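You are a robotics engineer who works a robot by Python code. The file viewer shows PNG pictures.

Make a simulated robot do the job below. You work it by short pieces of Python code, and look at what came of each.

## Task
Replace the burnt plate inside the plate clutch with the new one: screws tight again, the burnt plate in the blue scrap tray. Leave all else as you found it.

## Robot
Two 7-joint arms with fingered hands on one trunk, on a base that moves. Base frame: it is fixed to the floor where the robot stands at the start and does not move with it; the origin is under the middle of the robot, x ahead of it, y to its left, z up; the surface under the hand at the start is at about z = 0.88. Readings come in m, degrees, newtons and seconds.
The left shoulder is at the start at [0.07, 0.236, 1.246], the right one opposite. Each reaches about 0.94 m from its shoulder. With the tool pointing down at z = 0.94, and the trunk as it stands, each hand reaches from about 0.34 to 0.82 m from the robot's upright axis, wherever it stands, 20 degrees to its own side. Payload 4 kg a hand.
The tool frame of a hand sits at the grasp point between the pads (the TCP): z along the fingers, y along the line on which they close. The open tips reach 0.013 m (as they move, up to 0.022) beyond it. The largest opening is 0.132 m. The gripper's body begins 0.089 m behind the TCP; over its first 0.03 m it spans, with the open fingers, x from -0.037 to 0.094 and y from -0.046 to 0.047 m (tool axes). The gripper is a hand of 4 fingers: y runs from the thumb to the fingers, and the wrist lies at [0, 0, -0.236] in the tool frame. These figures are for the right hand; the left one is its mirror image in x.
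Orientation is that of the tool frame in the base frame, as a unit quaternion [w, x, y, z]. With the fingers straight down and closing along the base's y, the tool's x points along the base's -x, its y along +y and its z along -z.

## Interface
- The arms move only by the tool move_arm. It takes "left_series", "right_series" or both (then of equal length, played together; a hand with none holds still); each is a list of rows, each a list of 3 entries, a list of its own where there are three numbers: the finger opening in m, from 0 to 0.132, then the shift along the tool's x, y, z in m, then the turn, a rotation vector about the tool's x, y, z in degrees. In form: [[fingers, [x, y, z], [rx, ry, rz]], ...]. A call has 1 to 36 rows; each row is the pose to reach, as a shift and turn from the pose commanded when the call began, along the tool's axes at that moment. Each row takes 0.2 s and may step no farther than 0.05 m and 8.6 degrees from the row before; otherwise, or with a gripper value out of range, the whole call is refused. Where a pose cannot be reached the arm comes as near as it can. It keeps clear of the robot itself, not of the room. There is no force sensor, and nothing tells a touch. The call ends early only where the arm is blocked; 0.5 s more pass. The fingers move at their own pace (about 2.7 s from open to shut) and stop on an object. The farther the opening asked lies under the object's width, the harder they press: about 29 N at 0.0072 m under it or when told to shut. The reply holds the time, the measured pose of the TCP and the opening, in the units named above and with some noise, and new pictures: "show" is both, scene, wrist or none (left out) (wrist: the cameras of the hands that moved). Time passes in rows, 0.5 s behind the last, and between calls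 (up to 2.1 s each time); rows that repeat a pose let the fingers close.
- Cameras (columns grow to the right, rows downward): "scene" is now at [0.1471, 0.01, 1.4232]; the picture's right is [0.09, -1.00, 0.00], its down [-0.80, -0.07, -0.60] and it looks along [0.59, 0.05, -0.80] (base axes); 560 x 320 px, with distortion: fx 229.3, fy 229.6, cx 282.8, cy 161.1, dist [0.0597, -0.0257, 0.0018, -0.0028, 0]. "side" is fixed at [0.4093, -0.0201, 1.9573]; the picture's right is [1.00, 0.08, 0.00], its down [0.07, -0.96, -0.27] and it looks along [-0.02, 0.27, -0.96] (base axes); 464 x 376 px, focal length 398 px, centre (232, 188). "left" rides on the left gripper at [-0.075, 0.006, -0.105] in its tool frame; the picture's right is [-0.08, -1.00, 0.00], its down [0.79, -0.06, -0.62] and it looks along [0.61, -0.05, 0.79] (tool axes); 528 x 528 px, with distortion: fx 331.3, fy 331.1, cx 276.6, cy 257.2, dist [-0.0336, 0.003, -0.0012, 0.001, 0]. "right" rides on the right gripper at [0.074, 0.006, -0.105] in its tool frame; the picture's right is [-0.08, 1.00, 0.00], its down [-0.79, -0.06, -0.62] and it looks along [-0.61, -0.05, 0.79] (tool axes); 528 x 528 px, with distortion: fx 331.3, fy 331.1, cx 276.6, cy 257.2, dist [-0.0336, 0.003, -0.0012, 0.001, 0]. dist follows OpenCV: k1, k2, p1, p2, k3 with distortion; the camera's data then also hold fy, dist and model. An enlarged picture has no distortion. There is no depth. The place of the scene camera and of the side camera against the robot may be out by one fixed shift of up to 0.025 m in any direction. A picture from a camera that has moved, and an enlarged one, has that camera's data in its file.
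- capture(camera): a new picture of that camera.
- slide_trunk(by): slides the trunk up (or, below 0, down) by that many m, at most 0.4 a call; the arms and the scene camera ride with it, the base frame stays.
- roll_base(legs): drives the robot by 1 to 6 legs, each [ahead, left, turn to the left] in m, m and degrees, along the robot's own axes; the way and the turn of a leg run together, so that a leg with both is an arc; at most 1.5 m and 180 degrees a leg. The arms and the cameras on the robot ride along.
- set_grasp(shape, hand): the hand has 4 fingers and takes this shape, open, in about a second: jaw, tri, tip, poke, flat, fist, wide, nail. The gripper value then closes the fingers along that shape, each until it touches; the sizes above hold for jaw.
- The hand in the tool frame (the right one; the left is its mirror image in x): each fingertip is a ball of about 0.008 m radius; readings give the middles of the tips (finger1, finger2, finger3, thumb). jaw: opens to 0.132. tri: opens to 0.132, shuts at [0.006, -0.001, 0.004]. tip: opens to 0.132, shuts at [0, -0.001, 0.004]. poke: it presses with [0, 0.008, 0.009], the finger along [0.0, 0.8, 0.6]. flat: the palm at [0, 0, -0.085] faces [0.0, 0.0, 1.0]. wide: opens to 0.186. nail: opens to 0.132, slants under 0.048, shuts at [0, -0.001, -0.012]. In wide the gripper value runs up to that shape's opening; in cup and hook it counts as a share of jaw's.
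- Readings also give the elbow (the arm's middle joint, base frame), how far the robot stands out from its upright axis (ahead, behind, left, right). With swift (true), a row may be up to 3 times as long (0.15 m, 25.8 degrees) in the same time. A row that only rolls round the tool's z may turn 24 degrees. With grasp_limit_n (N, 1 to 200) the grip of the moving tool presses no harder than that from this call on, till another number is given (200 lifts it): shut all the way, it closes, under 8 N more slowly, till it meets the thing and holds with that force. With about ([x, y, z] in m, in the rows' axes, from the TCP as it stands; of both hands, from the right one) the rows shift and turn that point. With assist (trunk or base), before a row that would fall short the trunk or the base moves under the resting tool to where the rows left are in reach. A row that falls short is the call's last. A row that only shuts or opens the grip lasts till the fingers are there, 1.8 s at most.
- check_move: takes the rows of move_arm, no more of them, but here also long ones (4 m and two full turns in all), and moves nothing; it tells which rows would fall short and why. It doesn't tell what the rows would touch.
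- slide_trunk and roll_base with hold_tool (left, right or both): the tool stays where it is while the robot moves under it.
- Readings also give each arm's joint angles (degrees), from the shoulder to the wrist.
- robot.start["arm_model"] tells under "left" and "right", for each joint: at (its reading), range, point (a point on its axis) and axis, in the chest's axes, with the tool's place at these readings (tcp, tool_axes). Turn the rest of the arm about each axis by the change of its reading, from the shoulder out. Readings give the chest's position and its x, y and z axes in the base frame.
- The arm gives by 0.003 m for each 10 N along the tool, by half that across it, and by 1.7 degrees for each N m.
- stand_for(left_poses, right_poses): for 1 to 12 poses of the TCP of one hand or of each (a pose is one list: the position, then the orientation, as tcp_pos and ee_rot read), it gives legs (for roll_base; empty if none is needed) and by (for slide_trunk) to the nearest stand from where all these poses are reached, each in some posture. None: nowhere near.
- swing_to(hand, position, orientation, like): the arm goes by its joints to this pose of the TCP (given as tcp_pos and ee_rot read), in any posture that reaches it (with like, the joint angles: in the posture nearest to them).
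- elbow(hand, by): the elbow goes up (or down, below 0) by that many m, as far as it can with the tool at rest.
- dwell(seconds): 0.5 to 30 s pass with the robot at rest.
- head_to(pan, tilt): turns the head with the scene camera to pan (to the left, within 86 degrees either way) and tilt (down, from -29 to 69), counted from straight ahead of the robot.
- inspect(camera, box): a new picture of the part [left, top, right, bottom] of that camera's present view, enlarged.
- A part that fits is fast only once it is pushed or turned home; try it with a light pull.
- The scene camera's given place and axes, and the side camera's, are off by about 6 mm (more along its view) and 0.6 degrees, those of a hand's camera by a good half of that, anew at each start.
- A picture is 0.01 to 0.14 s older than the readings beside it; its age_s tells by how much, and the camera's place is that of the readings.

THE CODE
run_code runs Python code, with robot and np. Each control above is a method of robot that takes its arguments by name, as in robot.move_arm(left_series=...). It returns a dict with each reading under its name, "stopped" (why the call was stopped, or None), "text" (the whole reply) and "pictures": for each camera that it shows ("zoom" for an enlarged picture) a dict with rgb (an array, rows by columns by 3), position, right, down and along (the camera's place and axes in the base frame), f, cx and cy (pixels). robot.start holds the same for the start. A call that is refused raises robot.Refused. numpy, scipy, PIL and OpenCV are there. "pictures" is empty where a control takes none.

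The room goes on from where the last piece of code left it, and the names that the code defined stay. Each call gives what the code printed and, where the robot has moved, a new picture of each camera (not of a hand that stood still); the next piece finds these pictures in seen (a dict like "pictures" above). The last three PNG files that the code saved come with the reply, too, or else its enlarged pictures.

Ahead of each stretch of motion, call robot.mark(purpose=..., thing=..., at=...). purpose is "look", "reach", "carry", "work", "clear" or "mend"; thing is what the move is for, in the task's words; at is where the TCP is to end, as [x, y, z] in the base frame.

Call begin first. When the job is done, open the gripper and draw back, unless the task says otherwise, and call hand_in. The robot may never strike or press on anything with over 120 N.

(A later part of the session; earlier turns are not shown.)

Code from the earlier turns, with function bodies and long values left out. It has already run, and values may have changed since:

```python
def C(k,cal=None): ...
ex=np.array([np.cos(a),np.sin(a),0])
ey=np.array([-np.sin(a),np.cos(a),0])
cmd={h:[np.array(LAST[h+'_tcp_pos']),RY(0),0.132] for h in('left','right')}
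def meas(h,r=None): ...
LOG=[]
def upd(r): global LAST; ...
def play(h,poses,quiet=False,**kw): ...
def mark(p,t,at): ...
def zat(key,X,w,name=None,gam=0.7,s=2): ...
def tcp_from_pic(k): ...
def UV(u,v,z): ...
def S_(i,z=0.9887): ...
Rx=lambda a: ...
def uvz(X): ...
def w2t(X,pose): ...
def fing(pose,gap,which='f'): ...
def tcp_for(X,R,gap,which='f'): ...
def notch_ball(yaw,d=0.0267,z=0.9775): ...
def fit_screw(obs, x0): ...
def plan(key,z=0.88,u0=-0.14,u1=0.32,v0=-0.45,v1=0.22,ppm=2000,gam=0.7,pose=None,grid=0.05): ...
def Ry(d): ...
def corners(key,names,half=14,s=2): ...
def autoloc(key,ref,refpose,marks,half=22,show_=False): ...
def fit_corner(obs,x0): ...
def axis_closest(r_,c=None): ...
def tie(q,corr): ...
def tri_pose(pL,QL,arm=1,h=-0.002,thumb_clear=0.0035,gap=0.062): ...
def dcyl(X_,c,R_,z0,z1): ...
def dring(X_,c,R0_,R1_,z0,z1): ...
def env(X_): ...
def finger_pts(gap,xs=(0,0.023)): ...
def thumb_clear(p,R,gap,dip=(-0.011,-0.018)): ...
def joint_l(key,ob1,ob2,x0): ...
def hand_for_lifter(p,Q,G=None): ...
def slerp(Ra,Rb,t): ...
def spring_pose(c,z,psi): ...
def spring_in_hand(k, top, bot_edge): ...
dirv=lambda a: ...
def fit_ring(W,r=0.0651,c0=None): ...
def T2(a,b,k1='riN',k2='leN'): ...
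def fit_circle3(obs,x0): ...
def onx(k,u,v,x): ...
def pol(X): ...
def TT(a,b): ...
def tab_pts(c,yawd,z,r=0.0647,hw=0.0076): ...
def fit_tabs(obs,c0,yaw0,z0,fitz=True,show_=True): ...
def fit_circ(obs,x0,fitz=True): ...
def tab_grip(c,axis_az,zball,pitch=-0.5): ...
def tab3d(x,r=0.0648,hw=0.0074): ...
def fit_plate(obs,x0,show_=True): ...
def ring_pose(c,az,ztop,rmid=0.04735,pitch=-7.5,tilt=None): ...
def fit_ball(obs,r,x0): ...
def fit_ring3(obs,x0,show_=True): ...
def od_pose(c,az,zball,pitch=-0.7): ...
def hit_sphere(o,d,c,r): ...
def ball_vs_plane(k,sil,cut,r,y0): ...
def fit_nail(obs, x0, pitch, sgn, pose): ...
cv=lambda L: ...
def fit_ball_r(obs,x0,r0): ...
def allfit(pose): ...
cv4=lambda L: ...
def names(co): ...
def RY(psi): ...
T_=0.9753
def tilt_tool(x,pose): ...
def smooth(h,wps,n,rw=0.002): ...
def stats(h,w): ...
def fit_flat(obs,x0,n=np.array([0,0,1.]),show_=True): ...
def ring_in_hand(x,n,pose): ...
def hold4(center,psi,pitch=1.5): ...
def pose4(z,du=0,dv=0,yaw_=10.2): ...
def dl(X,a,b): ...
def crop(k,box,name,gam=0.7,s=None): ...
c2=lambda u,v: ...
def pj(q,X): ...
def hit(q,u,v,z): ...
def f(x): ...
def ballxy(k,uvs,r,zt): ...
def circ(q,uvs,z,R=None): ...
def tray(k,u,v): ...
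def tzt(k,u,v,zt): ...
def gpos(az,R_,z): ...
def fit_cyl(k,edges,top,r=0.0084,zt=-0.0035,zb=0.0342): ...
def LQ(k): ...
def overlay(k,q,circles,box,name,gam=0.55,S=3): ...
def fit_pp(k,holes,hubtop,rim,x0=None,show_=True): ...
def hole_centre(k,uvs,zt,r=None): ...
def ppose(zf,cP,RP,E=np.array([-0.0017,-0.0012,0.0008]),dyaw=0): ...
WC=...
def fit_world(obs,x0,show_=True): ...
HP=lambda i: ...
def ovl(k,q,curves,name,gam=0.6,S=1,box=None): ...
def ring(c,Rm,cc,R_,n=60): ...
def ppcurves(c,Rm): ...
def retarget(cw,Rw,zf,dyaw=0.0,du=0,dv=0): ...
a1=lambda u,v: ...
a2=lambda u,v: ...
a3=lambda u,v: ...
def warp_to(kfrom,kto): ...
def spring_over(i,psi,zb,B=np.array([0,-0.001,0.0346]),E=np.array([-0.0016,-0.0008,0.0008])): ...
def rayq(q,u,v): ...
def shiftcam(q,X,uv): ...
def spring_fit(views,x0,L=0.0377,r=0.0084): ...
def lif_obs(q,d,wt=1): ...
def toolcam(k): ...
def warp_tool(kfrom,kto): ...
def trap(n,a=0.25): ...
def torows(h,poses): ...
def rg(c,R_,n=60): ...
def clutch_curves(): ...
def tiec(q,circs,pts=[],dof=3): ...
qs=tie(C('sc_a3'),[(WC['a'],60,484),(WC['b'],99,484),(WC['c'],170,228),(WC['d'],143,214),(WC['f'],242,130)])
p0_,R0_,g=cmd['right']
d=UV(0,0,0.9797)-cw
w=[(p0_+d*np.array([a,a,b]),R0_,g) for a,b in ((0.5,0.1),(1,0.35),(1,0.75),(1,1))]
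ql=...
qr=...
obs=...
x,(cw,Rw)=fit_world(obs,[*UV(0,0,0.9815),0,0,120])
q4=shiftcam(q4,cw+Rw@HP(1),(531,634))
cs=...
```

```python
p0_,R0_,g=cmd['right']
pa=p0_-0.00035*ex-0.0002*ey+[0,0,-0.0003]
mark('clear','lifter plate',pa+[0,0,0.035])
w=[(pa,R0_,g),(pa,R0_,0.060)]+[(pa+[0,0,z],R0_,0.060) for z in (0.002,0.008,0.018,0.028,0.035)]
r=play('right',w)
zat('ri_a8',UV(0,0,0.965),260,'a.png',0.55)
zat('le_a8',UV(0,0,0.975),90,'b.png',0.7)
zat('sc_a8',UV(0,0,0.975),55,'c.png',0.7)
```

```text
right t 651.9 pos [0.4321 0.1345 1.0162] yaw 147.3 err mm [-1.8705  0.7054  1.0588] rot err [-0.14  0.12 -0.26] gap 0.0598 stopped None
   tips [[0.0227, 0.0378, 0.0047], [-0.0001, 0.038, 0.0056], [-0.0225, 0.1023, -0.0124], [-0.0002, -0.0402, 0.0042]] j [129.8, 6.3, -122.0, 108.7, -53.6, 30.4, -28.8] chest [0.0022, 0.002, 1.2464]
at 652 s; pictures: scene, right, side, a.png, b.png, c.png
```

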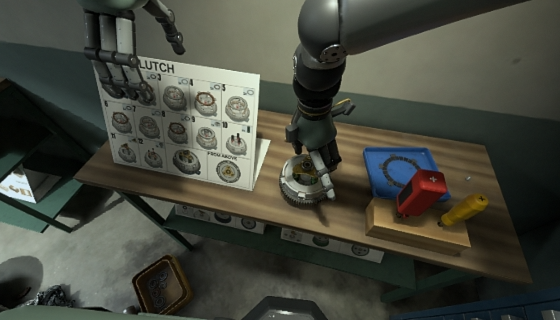

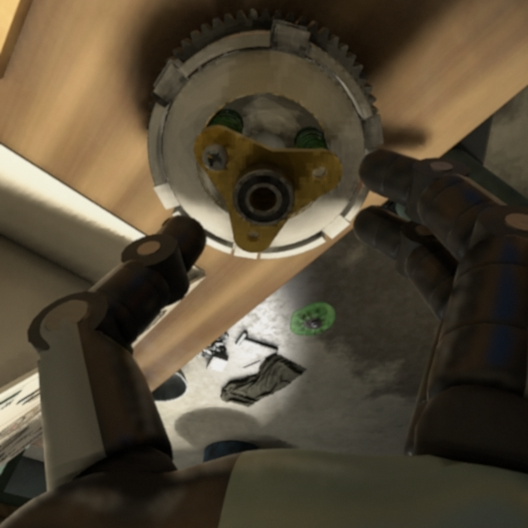

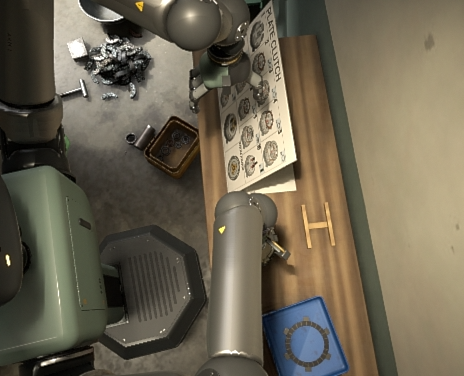

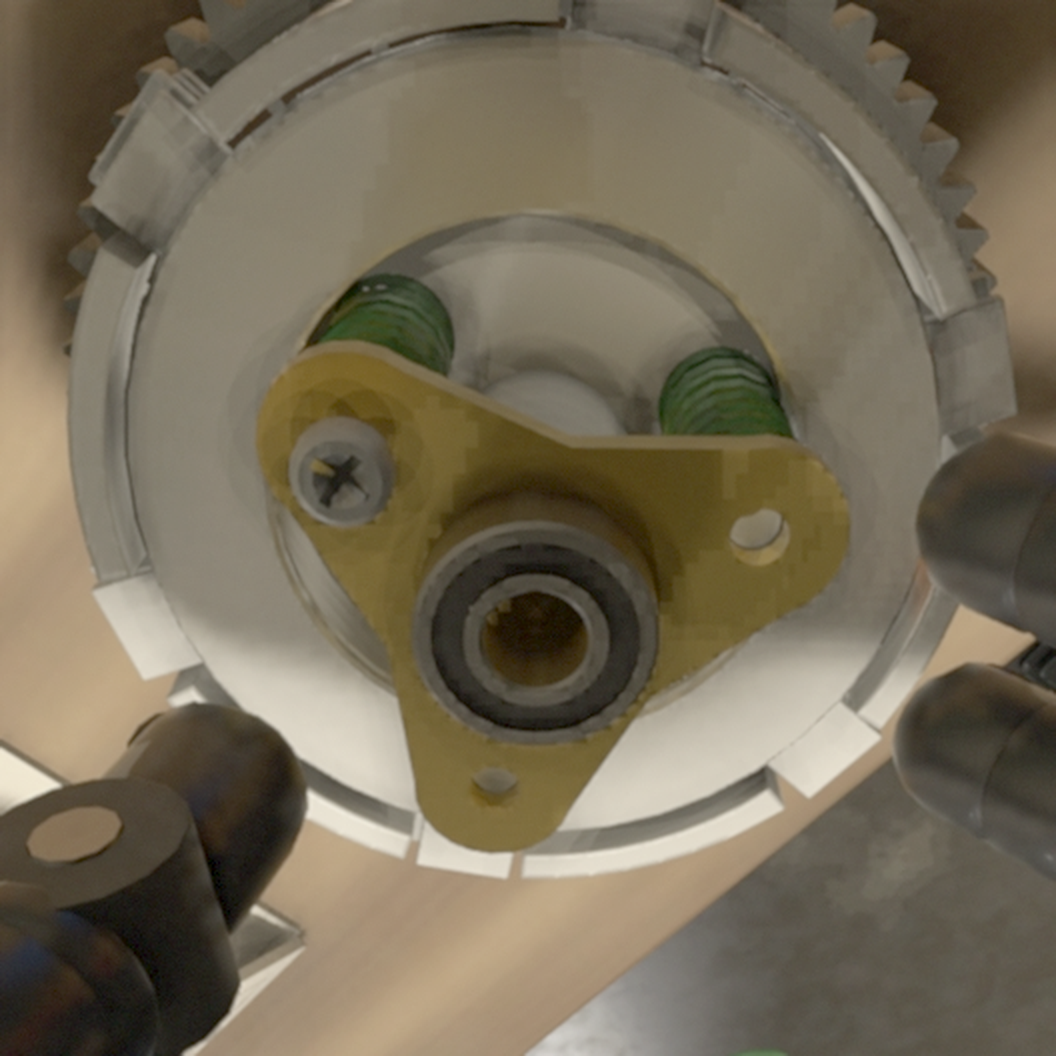

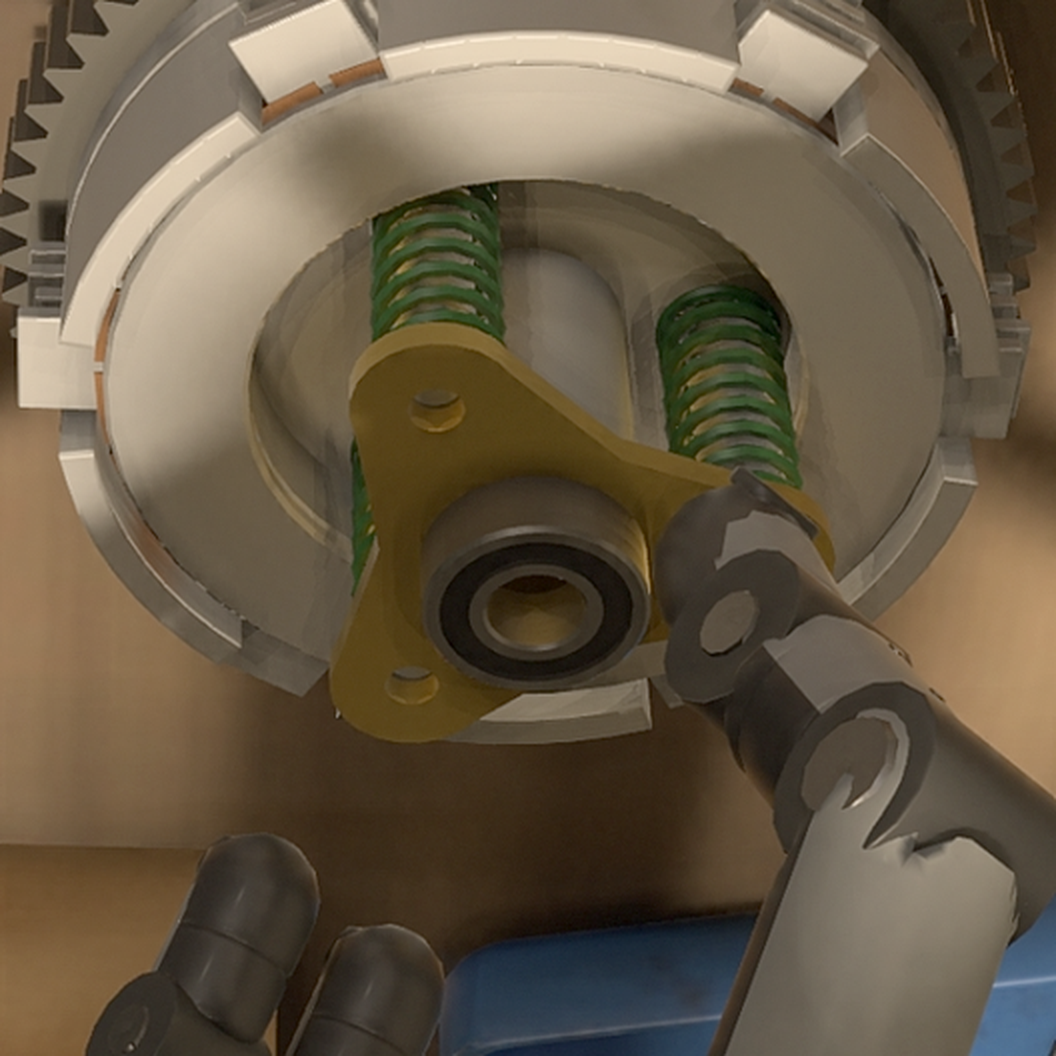

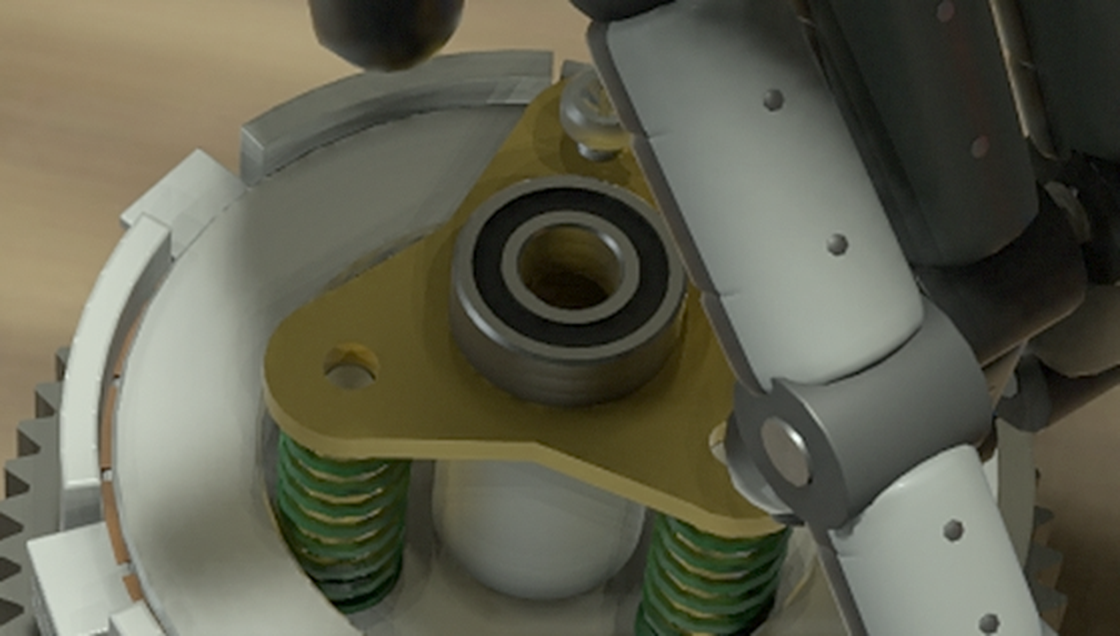

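```python
ql=tie(C('le_a8'),[(WC['a'],380,49),(WC['b'],385,78),(WC['c'],730,90),(WC['d'],739,64),(WC['g'],257,137),(WC['h'],245,109)])
qs=tie(C('sc_a8'),[(WC['a'],60,484),(WC['b'],99,484),(WC['c'],170,228),(WC['d'],143,214),(WC['f'],242,130)])
obs=lif_obs(ql,dict(h0=(438,411),h1=(412,686),b=(536,611)))+lif_obs(qs,dict(h0=(351,366),b=(570,267)))
x,(cw,Rw)=fit_world(obs,[*UV(0,0,0.9795),0,0,120])
for i in range(3): print(i,uvz(cw+Rw@HP(i)).round(2),uvz(S_((i+1)%3,T_)).round(2))
print(uvz(hit(ql,438,411,0.9793)),uvz(hit(ql,412,686,0.9793)))
zat('ri_a9',S_(2,0.979),30,'a.png',0.5)
S0p=UV(0.133,-0.438,0.886)
zat('le_b0',S0p,24,'b.png',0.7); zat('sc_b0',S0p,24,'c.png',0.7)
```

```text
tie mm [-0.38  0.31] [ 0.5 -0.4  0.3  1.  -0.9 -0.4 -0.1  0.1  0.1  0.4 -0.  -0.7]
tie mm [ 0.84 -2.17] [ 1.3  1.1 -1.2  2.7  0.1 -3.9 -0.5 -0.1  0.4 -0. ]
centre [  0.   -0.6 979.8] tilt [-0.18  0.56] yaw 119.81 res [-1.  -1.1 -0.4 -0.4  0.9  1.   0.5 -0.2 -0.  -0.3]
0 [-13.3  22.8 980. ] [-13.5  23.3 975.3]
1 [-13.5 -23.8 980. ] [-13.4 -23.3 975.3]
2 [ 26.9  -0.7 979.6] [ 26.9   0.  975.3]
[-13.2  22.  979.3] [-13.4 -24.6 979.3]
at 652 s; pictures: a.png, b.png, c.png
```

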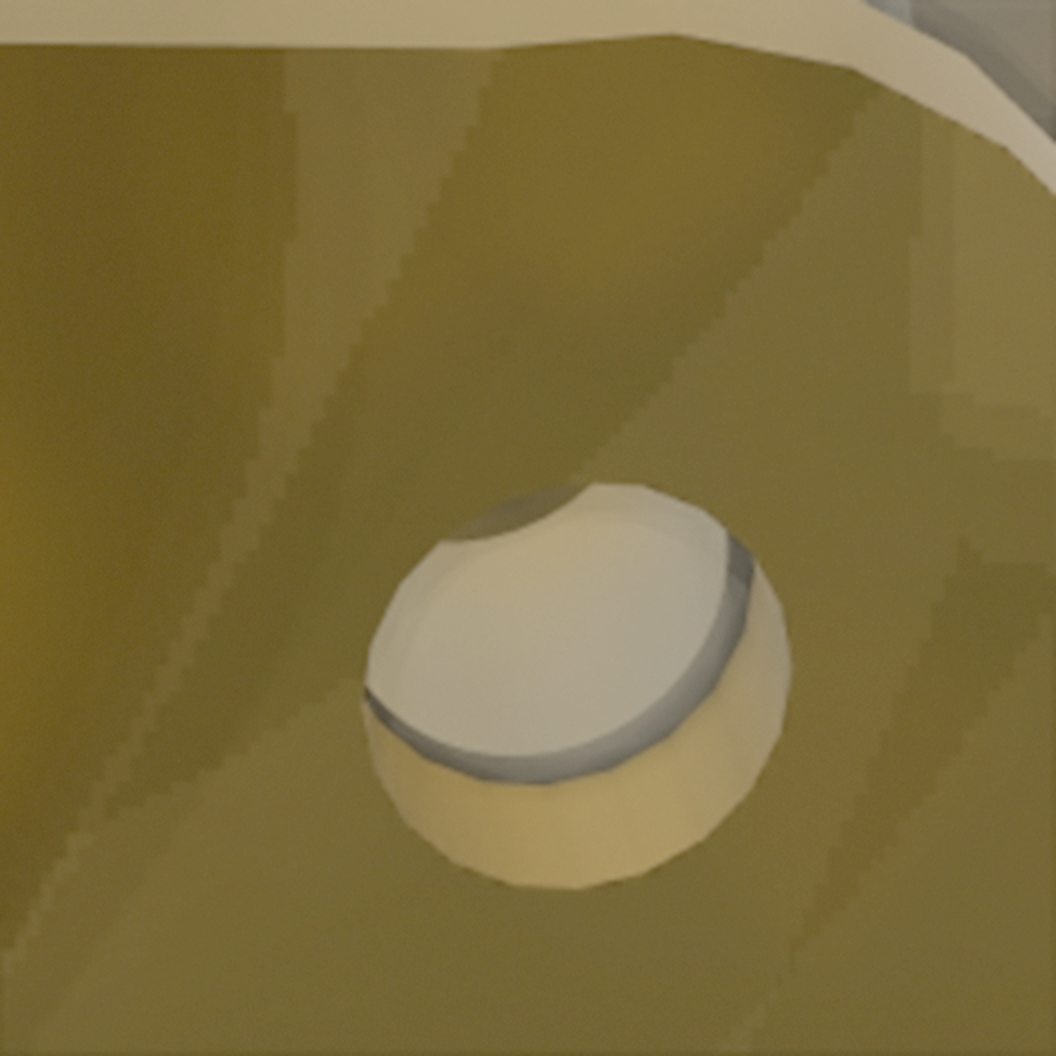

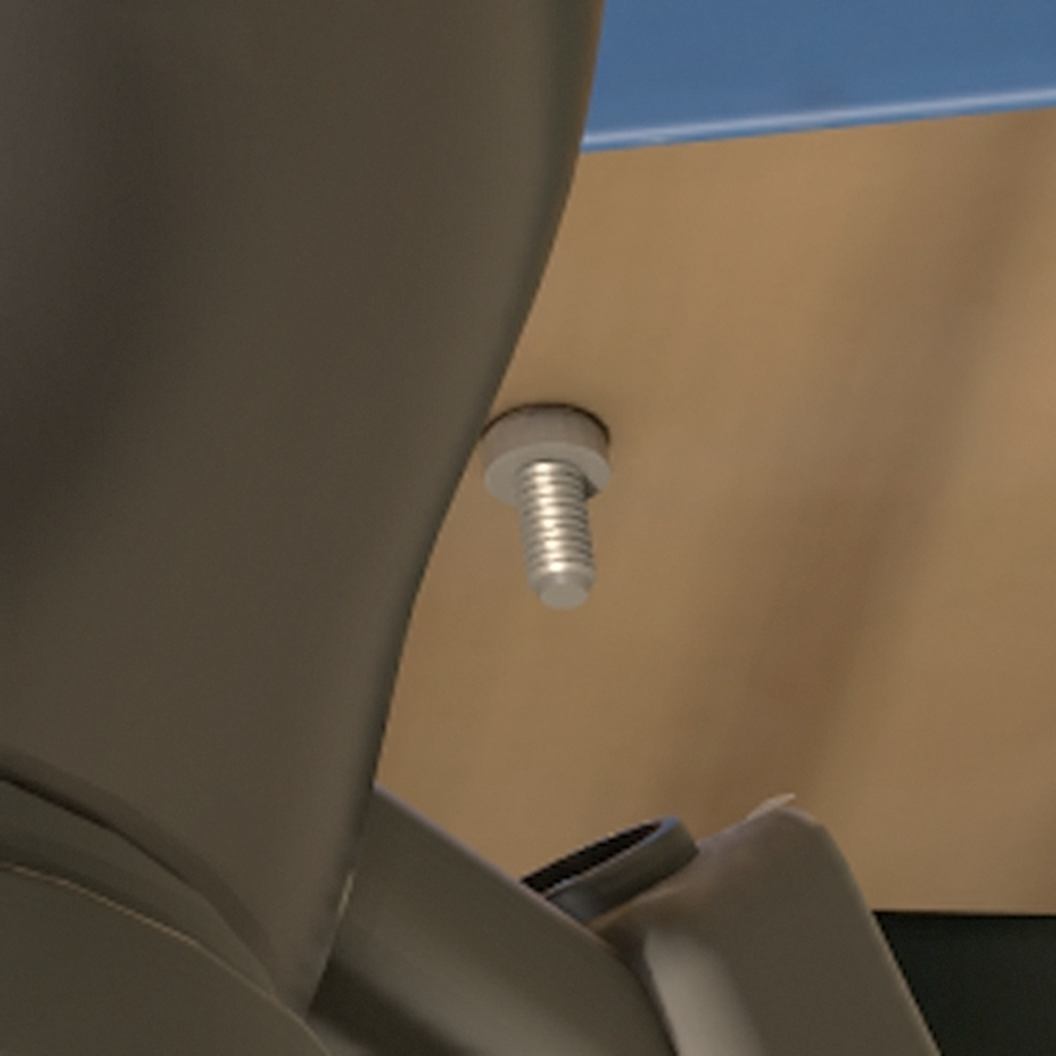

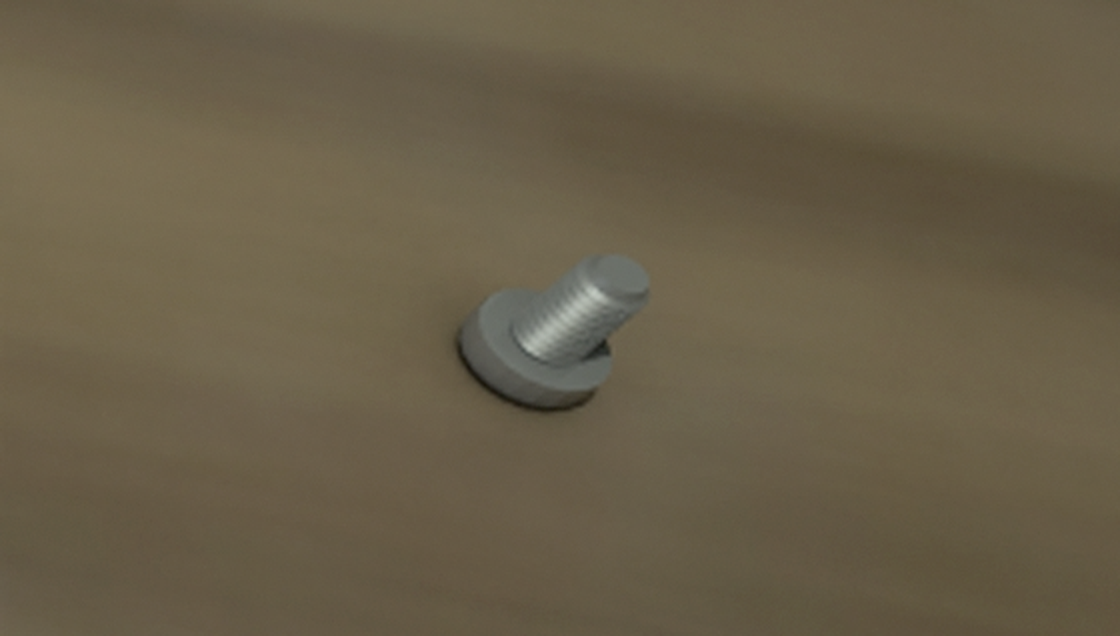

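```python
def tri2(qs_uv):
    A=np.zeros((3,3));b=np.zeros(3)
    for q,u,v in qs_uv:
        o,d=rayq(q,u,v); d=d/np.linalg.norm(d); M=np.eye(3)-np.outer(d,d); A+=M;b+=M@o
    X=np.linalg.solve(A,b); return X,[ (pj(q,X)-[u,v]).round(1) for q,u,v in qs_uv]
print(uvz(hit(LQ('le_b0'),546,476,0.8834)),uvz(hit(C('sc_b0'),545,340,0.8834)))
X,e=tri2([(LQ('le_b0'),546,476),(C('sc_b0'),545,340)]); print(uvz(X),e)
X2,e=tri2([(LQ('le_b0'),563,594),(C('sc_b0'),620,274)]); print(uvz(X2),e)
S0p=np.array([*X[:2],0.879])
PSI=125
hov=S0p-0.018*dirv(PSI)+[0,0,0.058]
sv=[np.array(cmd['right'][0]),cmd['right'][1],cmd['right'][2]]
cmd['right'][2]=0.132
w=smooth('right',[(UV(0.07,-0.08,1.03),RY(142),0.09),(UV(0.13,-0.28,1.0),RY(133),0.03),(hov,RY(PSI),0.0)],20)
print(stats('right',w)); print(robot.check_move(right_series=torows('right',w))['text'])
cmd['right']=sv
```

```text
[ 134.7 -437.   883.4] [ 132.1 -438.1  883.4]
[ 135.2 -440.7  880.7] [array([-5. , -6.2]), array([ 4.4, -5.9])]
[ 135.1 -440.4  891.7] [array([-4.9, -6.1]), array([ 4.4, -5.9])]
rows 20 max step 0.0491 max turn 2.0 max horiz acc 0.2
None
every row is in reach
right fingertips at the last pose, as now bent (base frame): [[0.641, -0.33, 0.933], [0.628, -0.311, 0.933], [0.562, -0.329, 0.95], [0.692, -0.267, 0.934]]
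at 652 s; pictures: scene, side
```

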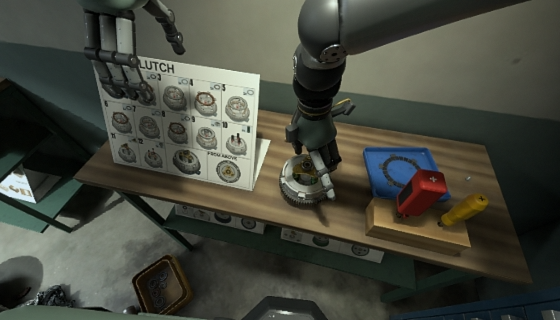

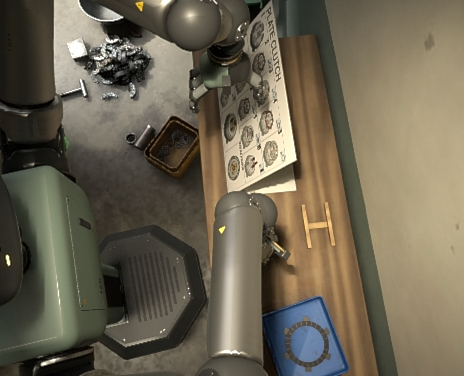

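```python
S0p=UV(0.1345,-0.4385,0.879)
hov=S0p-0.018*dirv(PSI)+[0,0,0.058]
mark('reach','screw',hov)
r=robot.set_grasp(shape='nail',hand='right'); cmd['right'][2]=0.132; upd(r)
w=smooth('right',[(UV(0.07,-0.08,1.03),RY(142),0.09),(UV(0.13,-0.28,1.0),RY(133),0.03),(hov,RY(PSI)@Rx(1.5),0.0)],24)
r=play('right',w,grasp_limit_n=8)
zat('ri_b1',meas('right')[0]+[0,0,0.0],170,'a.png',0.55)
zat('le_b1',S0p+[0,0,0.035],50,'b.png',0.7); zat('sc_b1',S0p+[0,0,0.035],50,'c.png',0.7)
```

```text
right t 658.7 pos [ 0.6563 -0.2875  0.9383] yaw 125.3 err mm [-3.2257 -0.0727  1.3   ] rot err [-0.01  0.14  0.33] gap 0.0 stopped None
   tips [[0.0232, 0.0889, -0.0026], [-0.0003, 0.0036, -0.0115], [-0.0233, 0.0881, -0.0013], [0.0004, -0.0089, -0.013]] j [119.8, 59.4, -134.5, 87.5, -70.8, 15.2, -82.1] chest [0.0042, 0.0001, 1.2462]
at 659 s; pictures: scene, right, side, a.png, b.png, c.png
```

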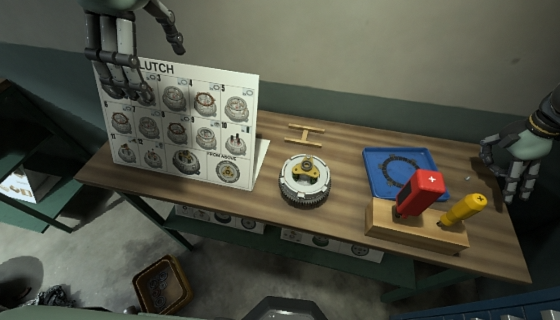

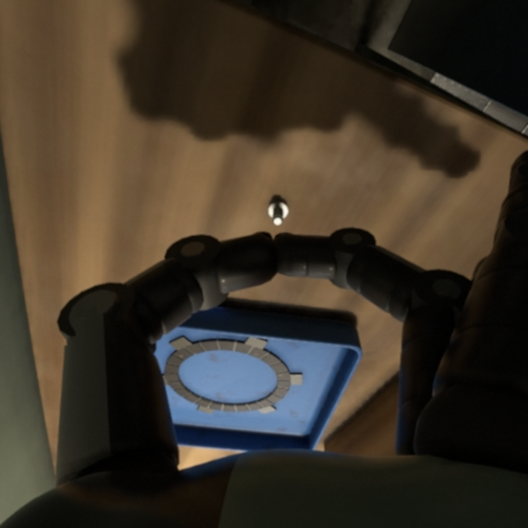

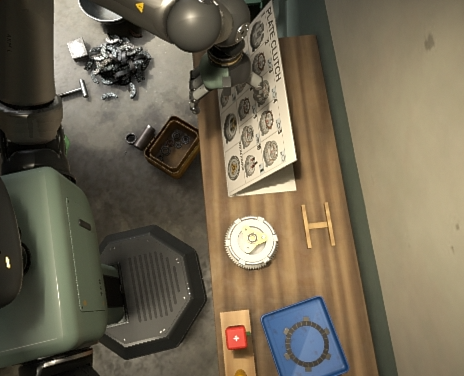

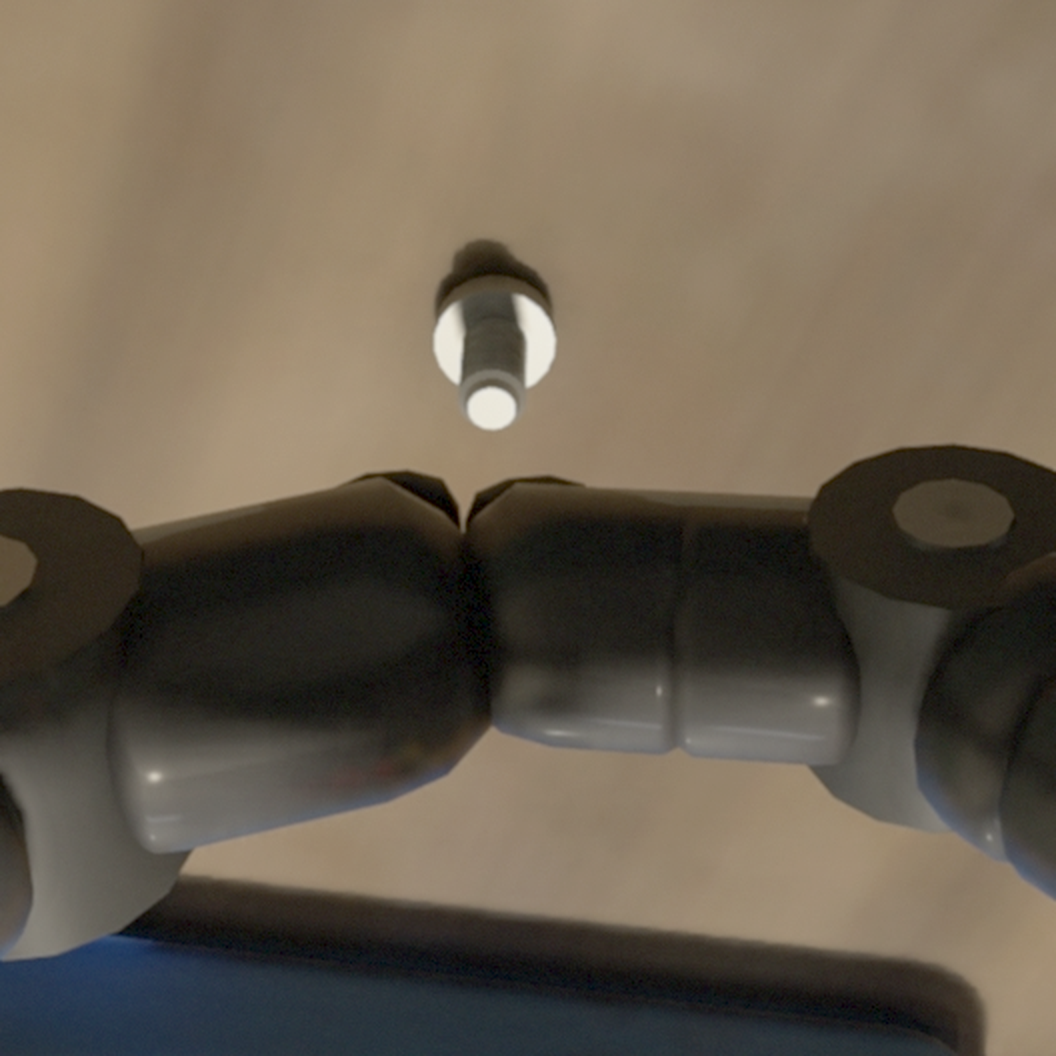

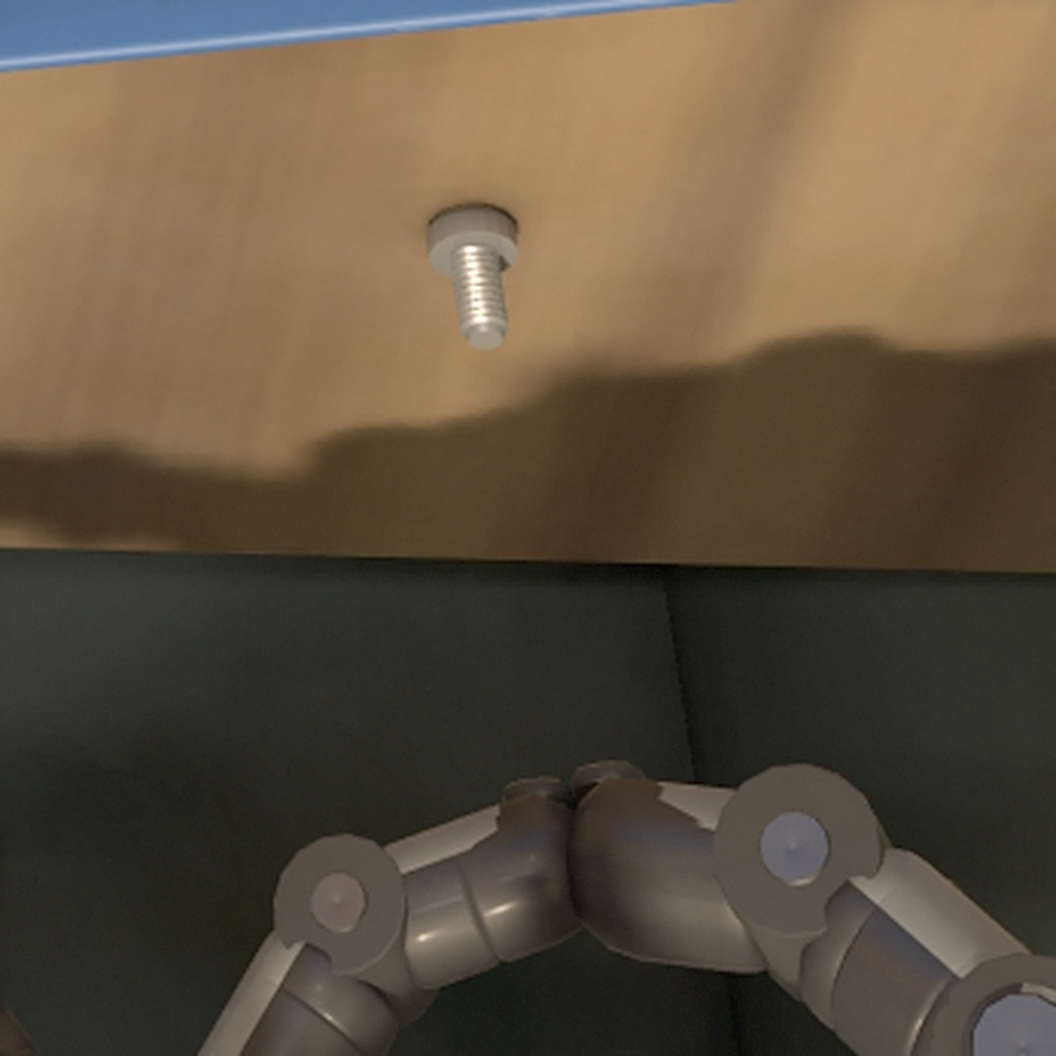

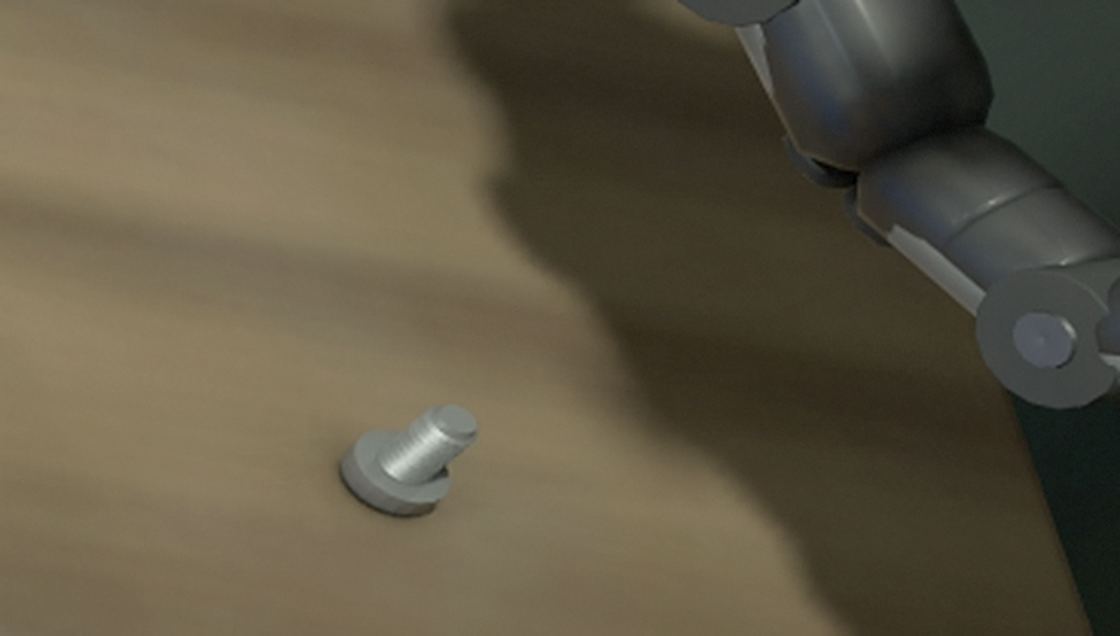

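```python
k='ri_b1'
for zt in (0.053,0.0546,0.056):
    a=tzt(k,434,340,zt);b=tzt(k,556,345,zt);print(zt,(tzt(k,495,343,zt)*1000).round(1),'D',np.linalg.norm(a-b)*1000,'tip',(tzt(k,491,408,zt-0.0115)*1000).round(1))
print('notch',(tzt(k,463,525,-0.003)*1000).round(1), (tzt(k,478,620,-0.008)*1000).round(1))
pose=tcp_from_pic(k)
Xr=pose[0]+pose[1]@tzt(k,495,343,0.0546); print(uvz(Xr))
# hand against screw in the left picture
X,e=tri2([(shiftcam(LQ('le_b1'),Xr,(473,253)),572,795),(shiftcam(C('sc_b1'),Xr,(402,467)),850,185)]); print('nail notch',(w2t(X,pose)*1000).round(1),e)
print(ballxy(k,[(470,530),(490,720),(520,740),(500,495)],0.0082,-0.0115))
```

```text
0.053 [-18.5  -1.7  53. ] D 10.889389398166413 tip [-18.2  -2.1  41.5]
0.0546 [-19.5  -1.8  54.6] D 10.998371292029315 tip [-19.2  -2.1  43.1]
0.056 [-20.3  -1.8  56. ] D 11.093730449159354 tip [-20.   -2.2  44.5]
notch [ 0.9 -2.4 -3. ] [-2.7 -1.7 -8. ]
[ 135.2 -435.2  882.3]
nail notch [-2.9 -2.3 -3.9] [array([-0.1, -0.1]), array([ 0.1, -0.1])]
(array([-0.4, -5.5]), array([-1.39, -1.06,  1.  ,  1.29]))
at 659 s; pictures: none, as the robot has not moved
```

```python
Bt=np.array([0,-0.0025,-0.0122])
base=Xr-[0,0,0.0044]
Bnow=pose[0]+pose[1]@Bt
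off=cmd['right'][0]-Bnow
def Bp(x,z): return base+x*dirv(PSI)+[0,0,z]+off
p0_,R0_,g=cmd['right']
w=smooth('right',[(Bp(-0.0145,0.0185),R0_,0)],6)
print(w[-1][0])
mark('reach','screw',w[-1][0])
r=play('right',w)
zat('ri_b2',meas('right')[0],120,'a.png',0.55)
zat('le_b2',S0p+[0,0,0.012],30,'b.png',0.7); zat('sc_b2',S0p+[0,0,0.012],30,'c.png',0.7)
```

```text
[ 0.6574 -0.2827  0.8843]
right t 660.3 pos [ 0.6573 -0.2818  0.8893] yaw 125.0 err mm [-0.0636  0.9182  4.9585] rot err [-0.21  0.5  -0.02] gap 0.0 stopped None
   tips [[0.0227, 0.087, 0.0004], [-0.0003, 0.0036, -0.0115], [-0.0229, 0.081, 0.0023], [0.0004, -0.0089, -0.013]] j [108.2, 60.1, -125.9, 85.1, -69.6, 10.6, -82.7] chest [0.0043, 0.0017, 1.2457]
at 660 s; pictures: scene, right, side, a.png, b.png, c.png
```

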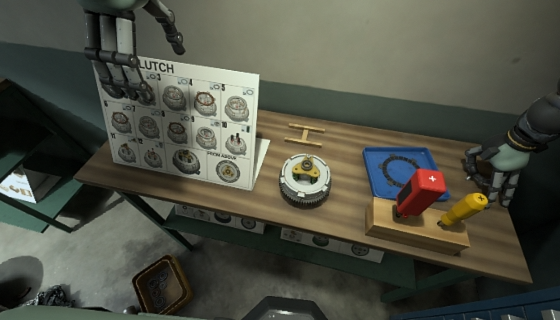

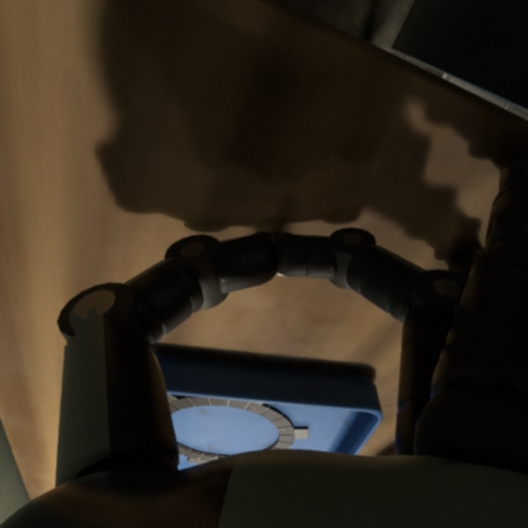

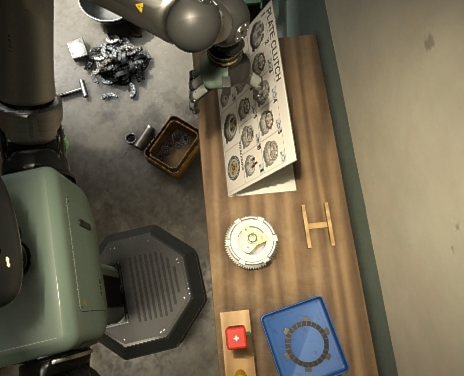

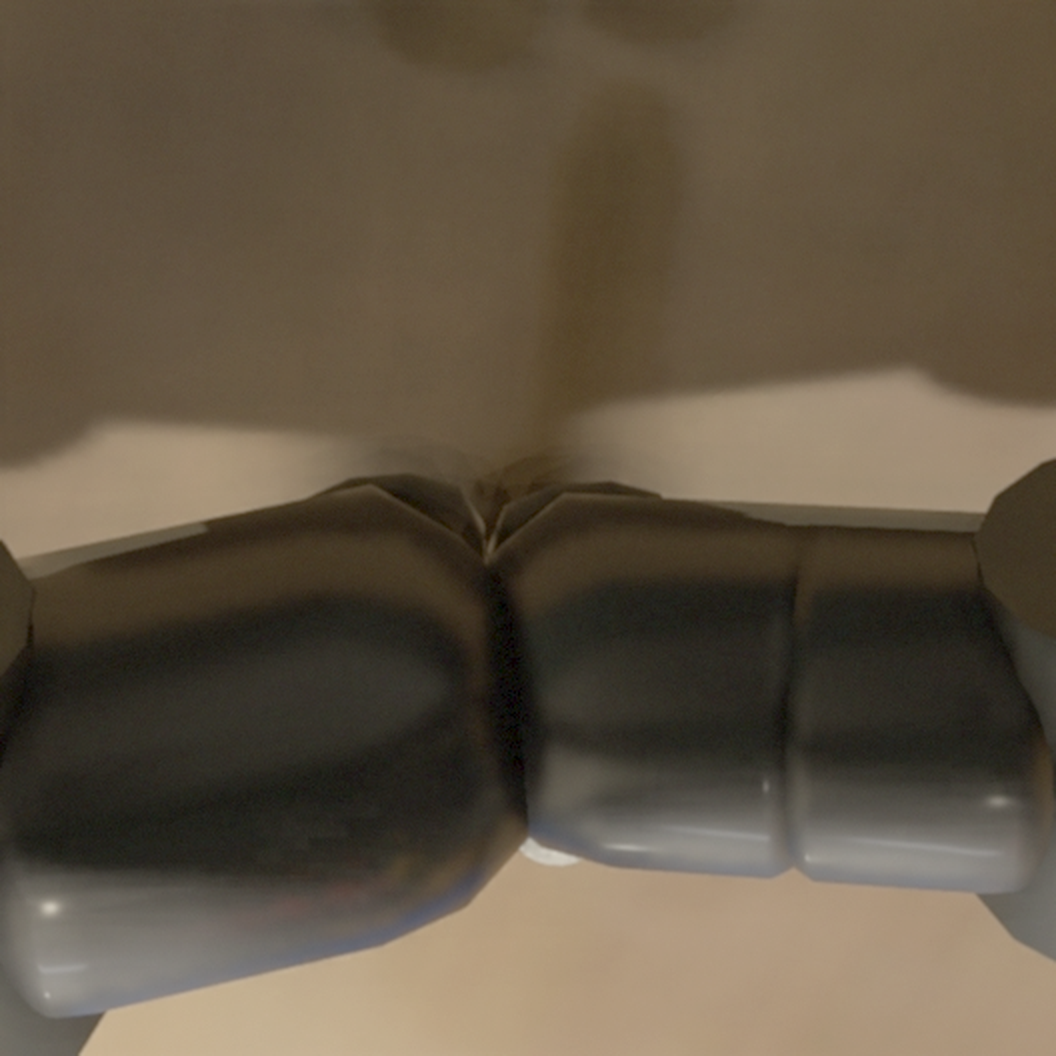

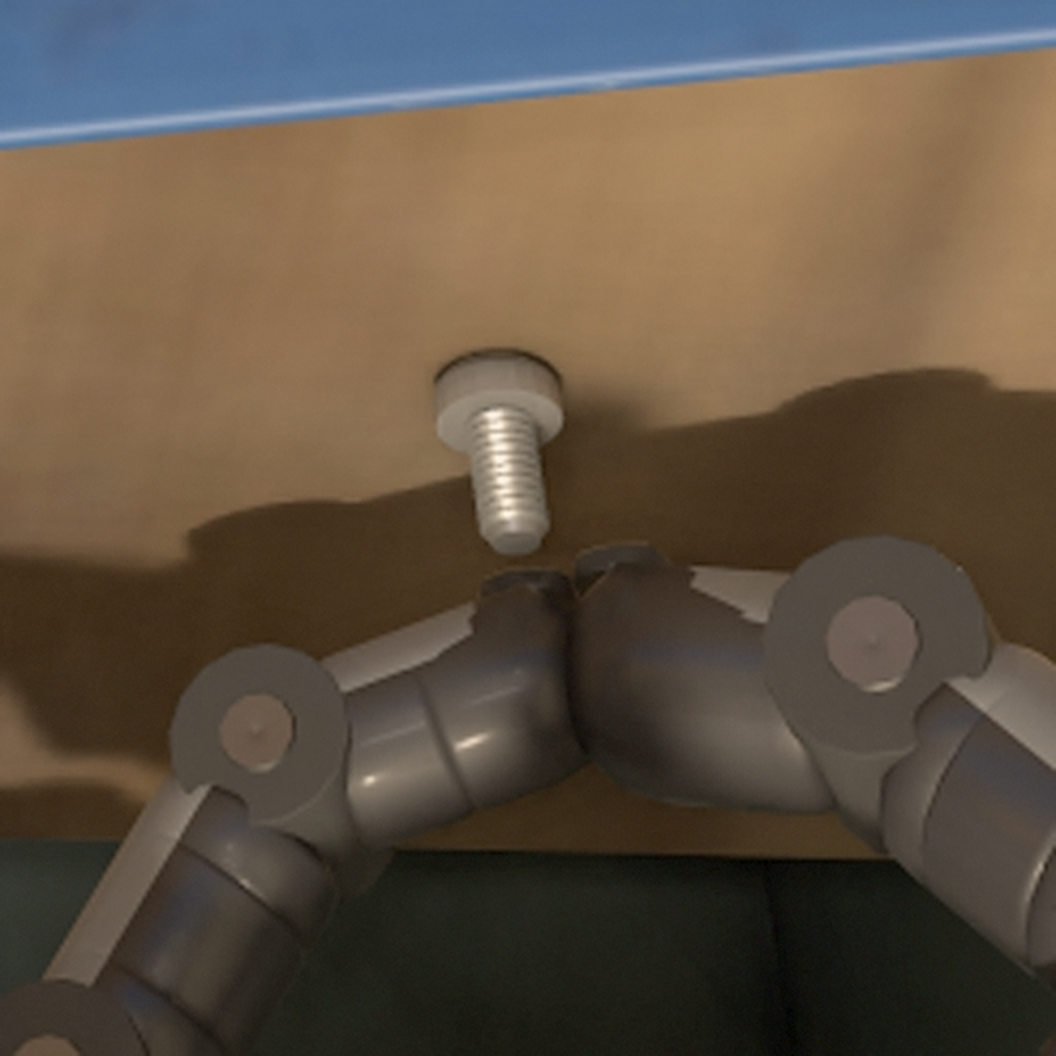

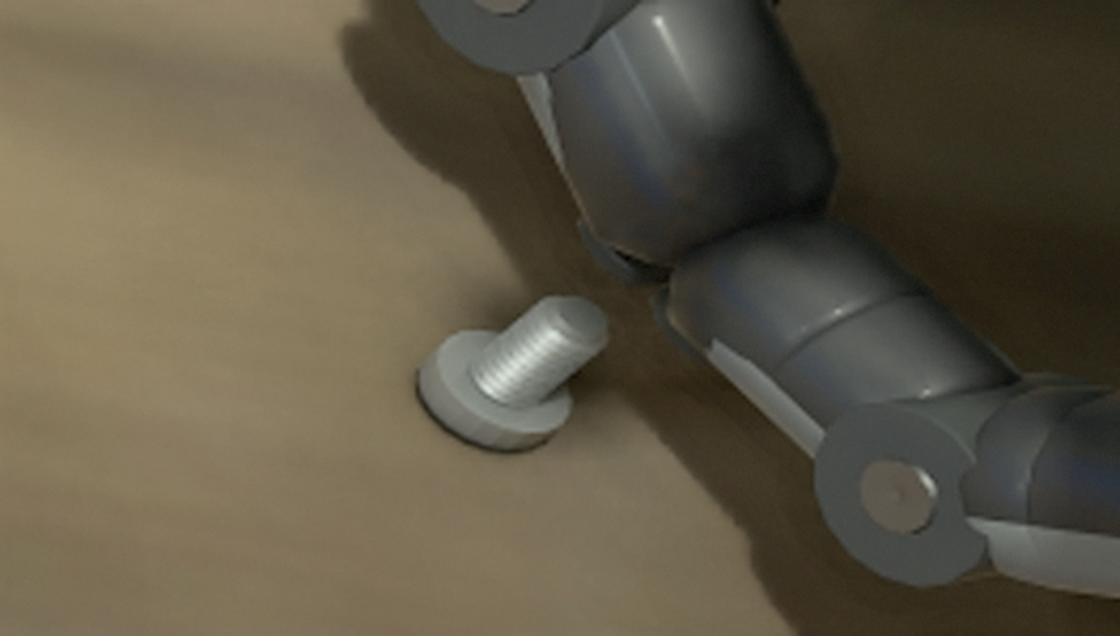

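```python
print(type(LOG),len(LOG)); print(LOG[-1] if not isinstance(LOG[-1],dict) else list(LOG[-1].keys()))
seen_=[]
for e in LOG:
    d=e if isinstance(e,dict) else (e[-1] if isinstance(e[-1],dict) else None)
    if d and d.get('right_shape')=='nail':
        t=np.array(d['right_fingertips'])*1000
        print(d['time_s'],'gap',d['right_finger_gap'],'z',d['right_tcp_pos'][2],t[:,1:].round(1).tolist())
```

```text
<class 'list'> 316
({'stopped': None, 'time_s': 660.3, 'left_tcp_pos': [0.3587, 0.3843, 1.2274], 'left_ee_rot': [0.002, 0.755, -0.656, -0.001], 'left_finger_gap': 0.1094, 'left_shape': 'jaw', 'left_fingertips': [[-0.0233, 0.0626, 0.0057], [0.0001, 0.063, 0.0048], [0.023, 0.062, 0.0059], [-0.0002, -0.0649, 0.0034]], 'left_joint angles': [-21.5, 146.2, 46.0, 105.7, -81.2, 50.9, -46.3], 'left_elbow': [0.0646, 0.4502, 1.5192], 'right_tcp_pos': [0.6573, -0.2818, 0.8893], 'right_ee_rot': [-0.008, 0.887, -0.462, 0.003], 'right_finger_gap': 0.0, 'right_shape': 'nail', 'right_fingertips': [[0.0227, 0.087, 0.0004], [-0.0003, 0.0036, -0.0115], [-0.0229, 0.081, 0.0023], [0.0004, -0.0089, -0.013]], 'right_joint angles': [108.2, 60.1, -125.9, 85.1, -69.6, 10.6, -82.7], 'right_elbow': [0.4113, -0.4193, 1.2878], "right joints allow a turn about the tool's z of": [260.0, -90.0], 'trunk travel left (down, up)': [-0.726, 0.214], 'robot x, y, heading': [-0.0006, 0.0046, 17.9], 'stands out': [0.604, 0.288, 0.492, 0.6], 'chest position': [0.0043, 0.0017, 1.2457], 'chest axes': [[0.9506, 0.3104, -0.0029], [-0.3104, 0.9506, 0.0002], [0.0029, 0.0007, 1.0]], 'head pan, tilt': [5.3, 53.1]}, {'left': [array([0.36 , 0.385, 1.225]), array([[ 0.1392, -0.9903, -0.    ],
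       [-0.9903, -0.1392,  0.    ],
       [ 0.    , -0.    , -1.    ]]), np.float64(0.11)], 'right': [array([ 0.6574, -0.2827,  0.8843]), array([[ 0.5736, -0.8189,  0.0214],
       [-0.8192, -0.5734,  0.015 ],
       [ 0.    , -0.0262, -0.9997]]), 0.0]})
at 660 s; pictures: none, as the robot has not moved
```

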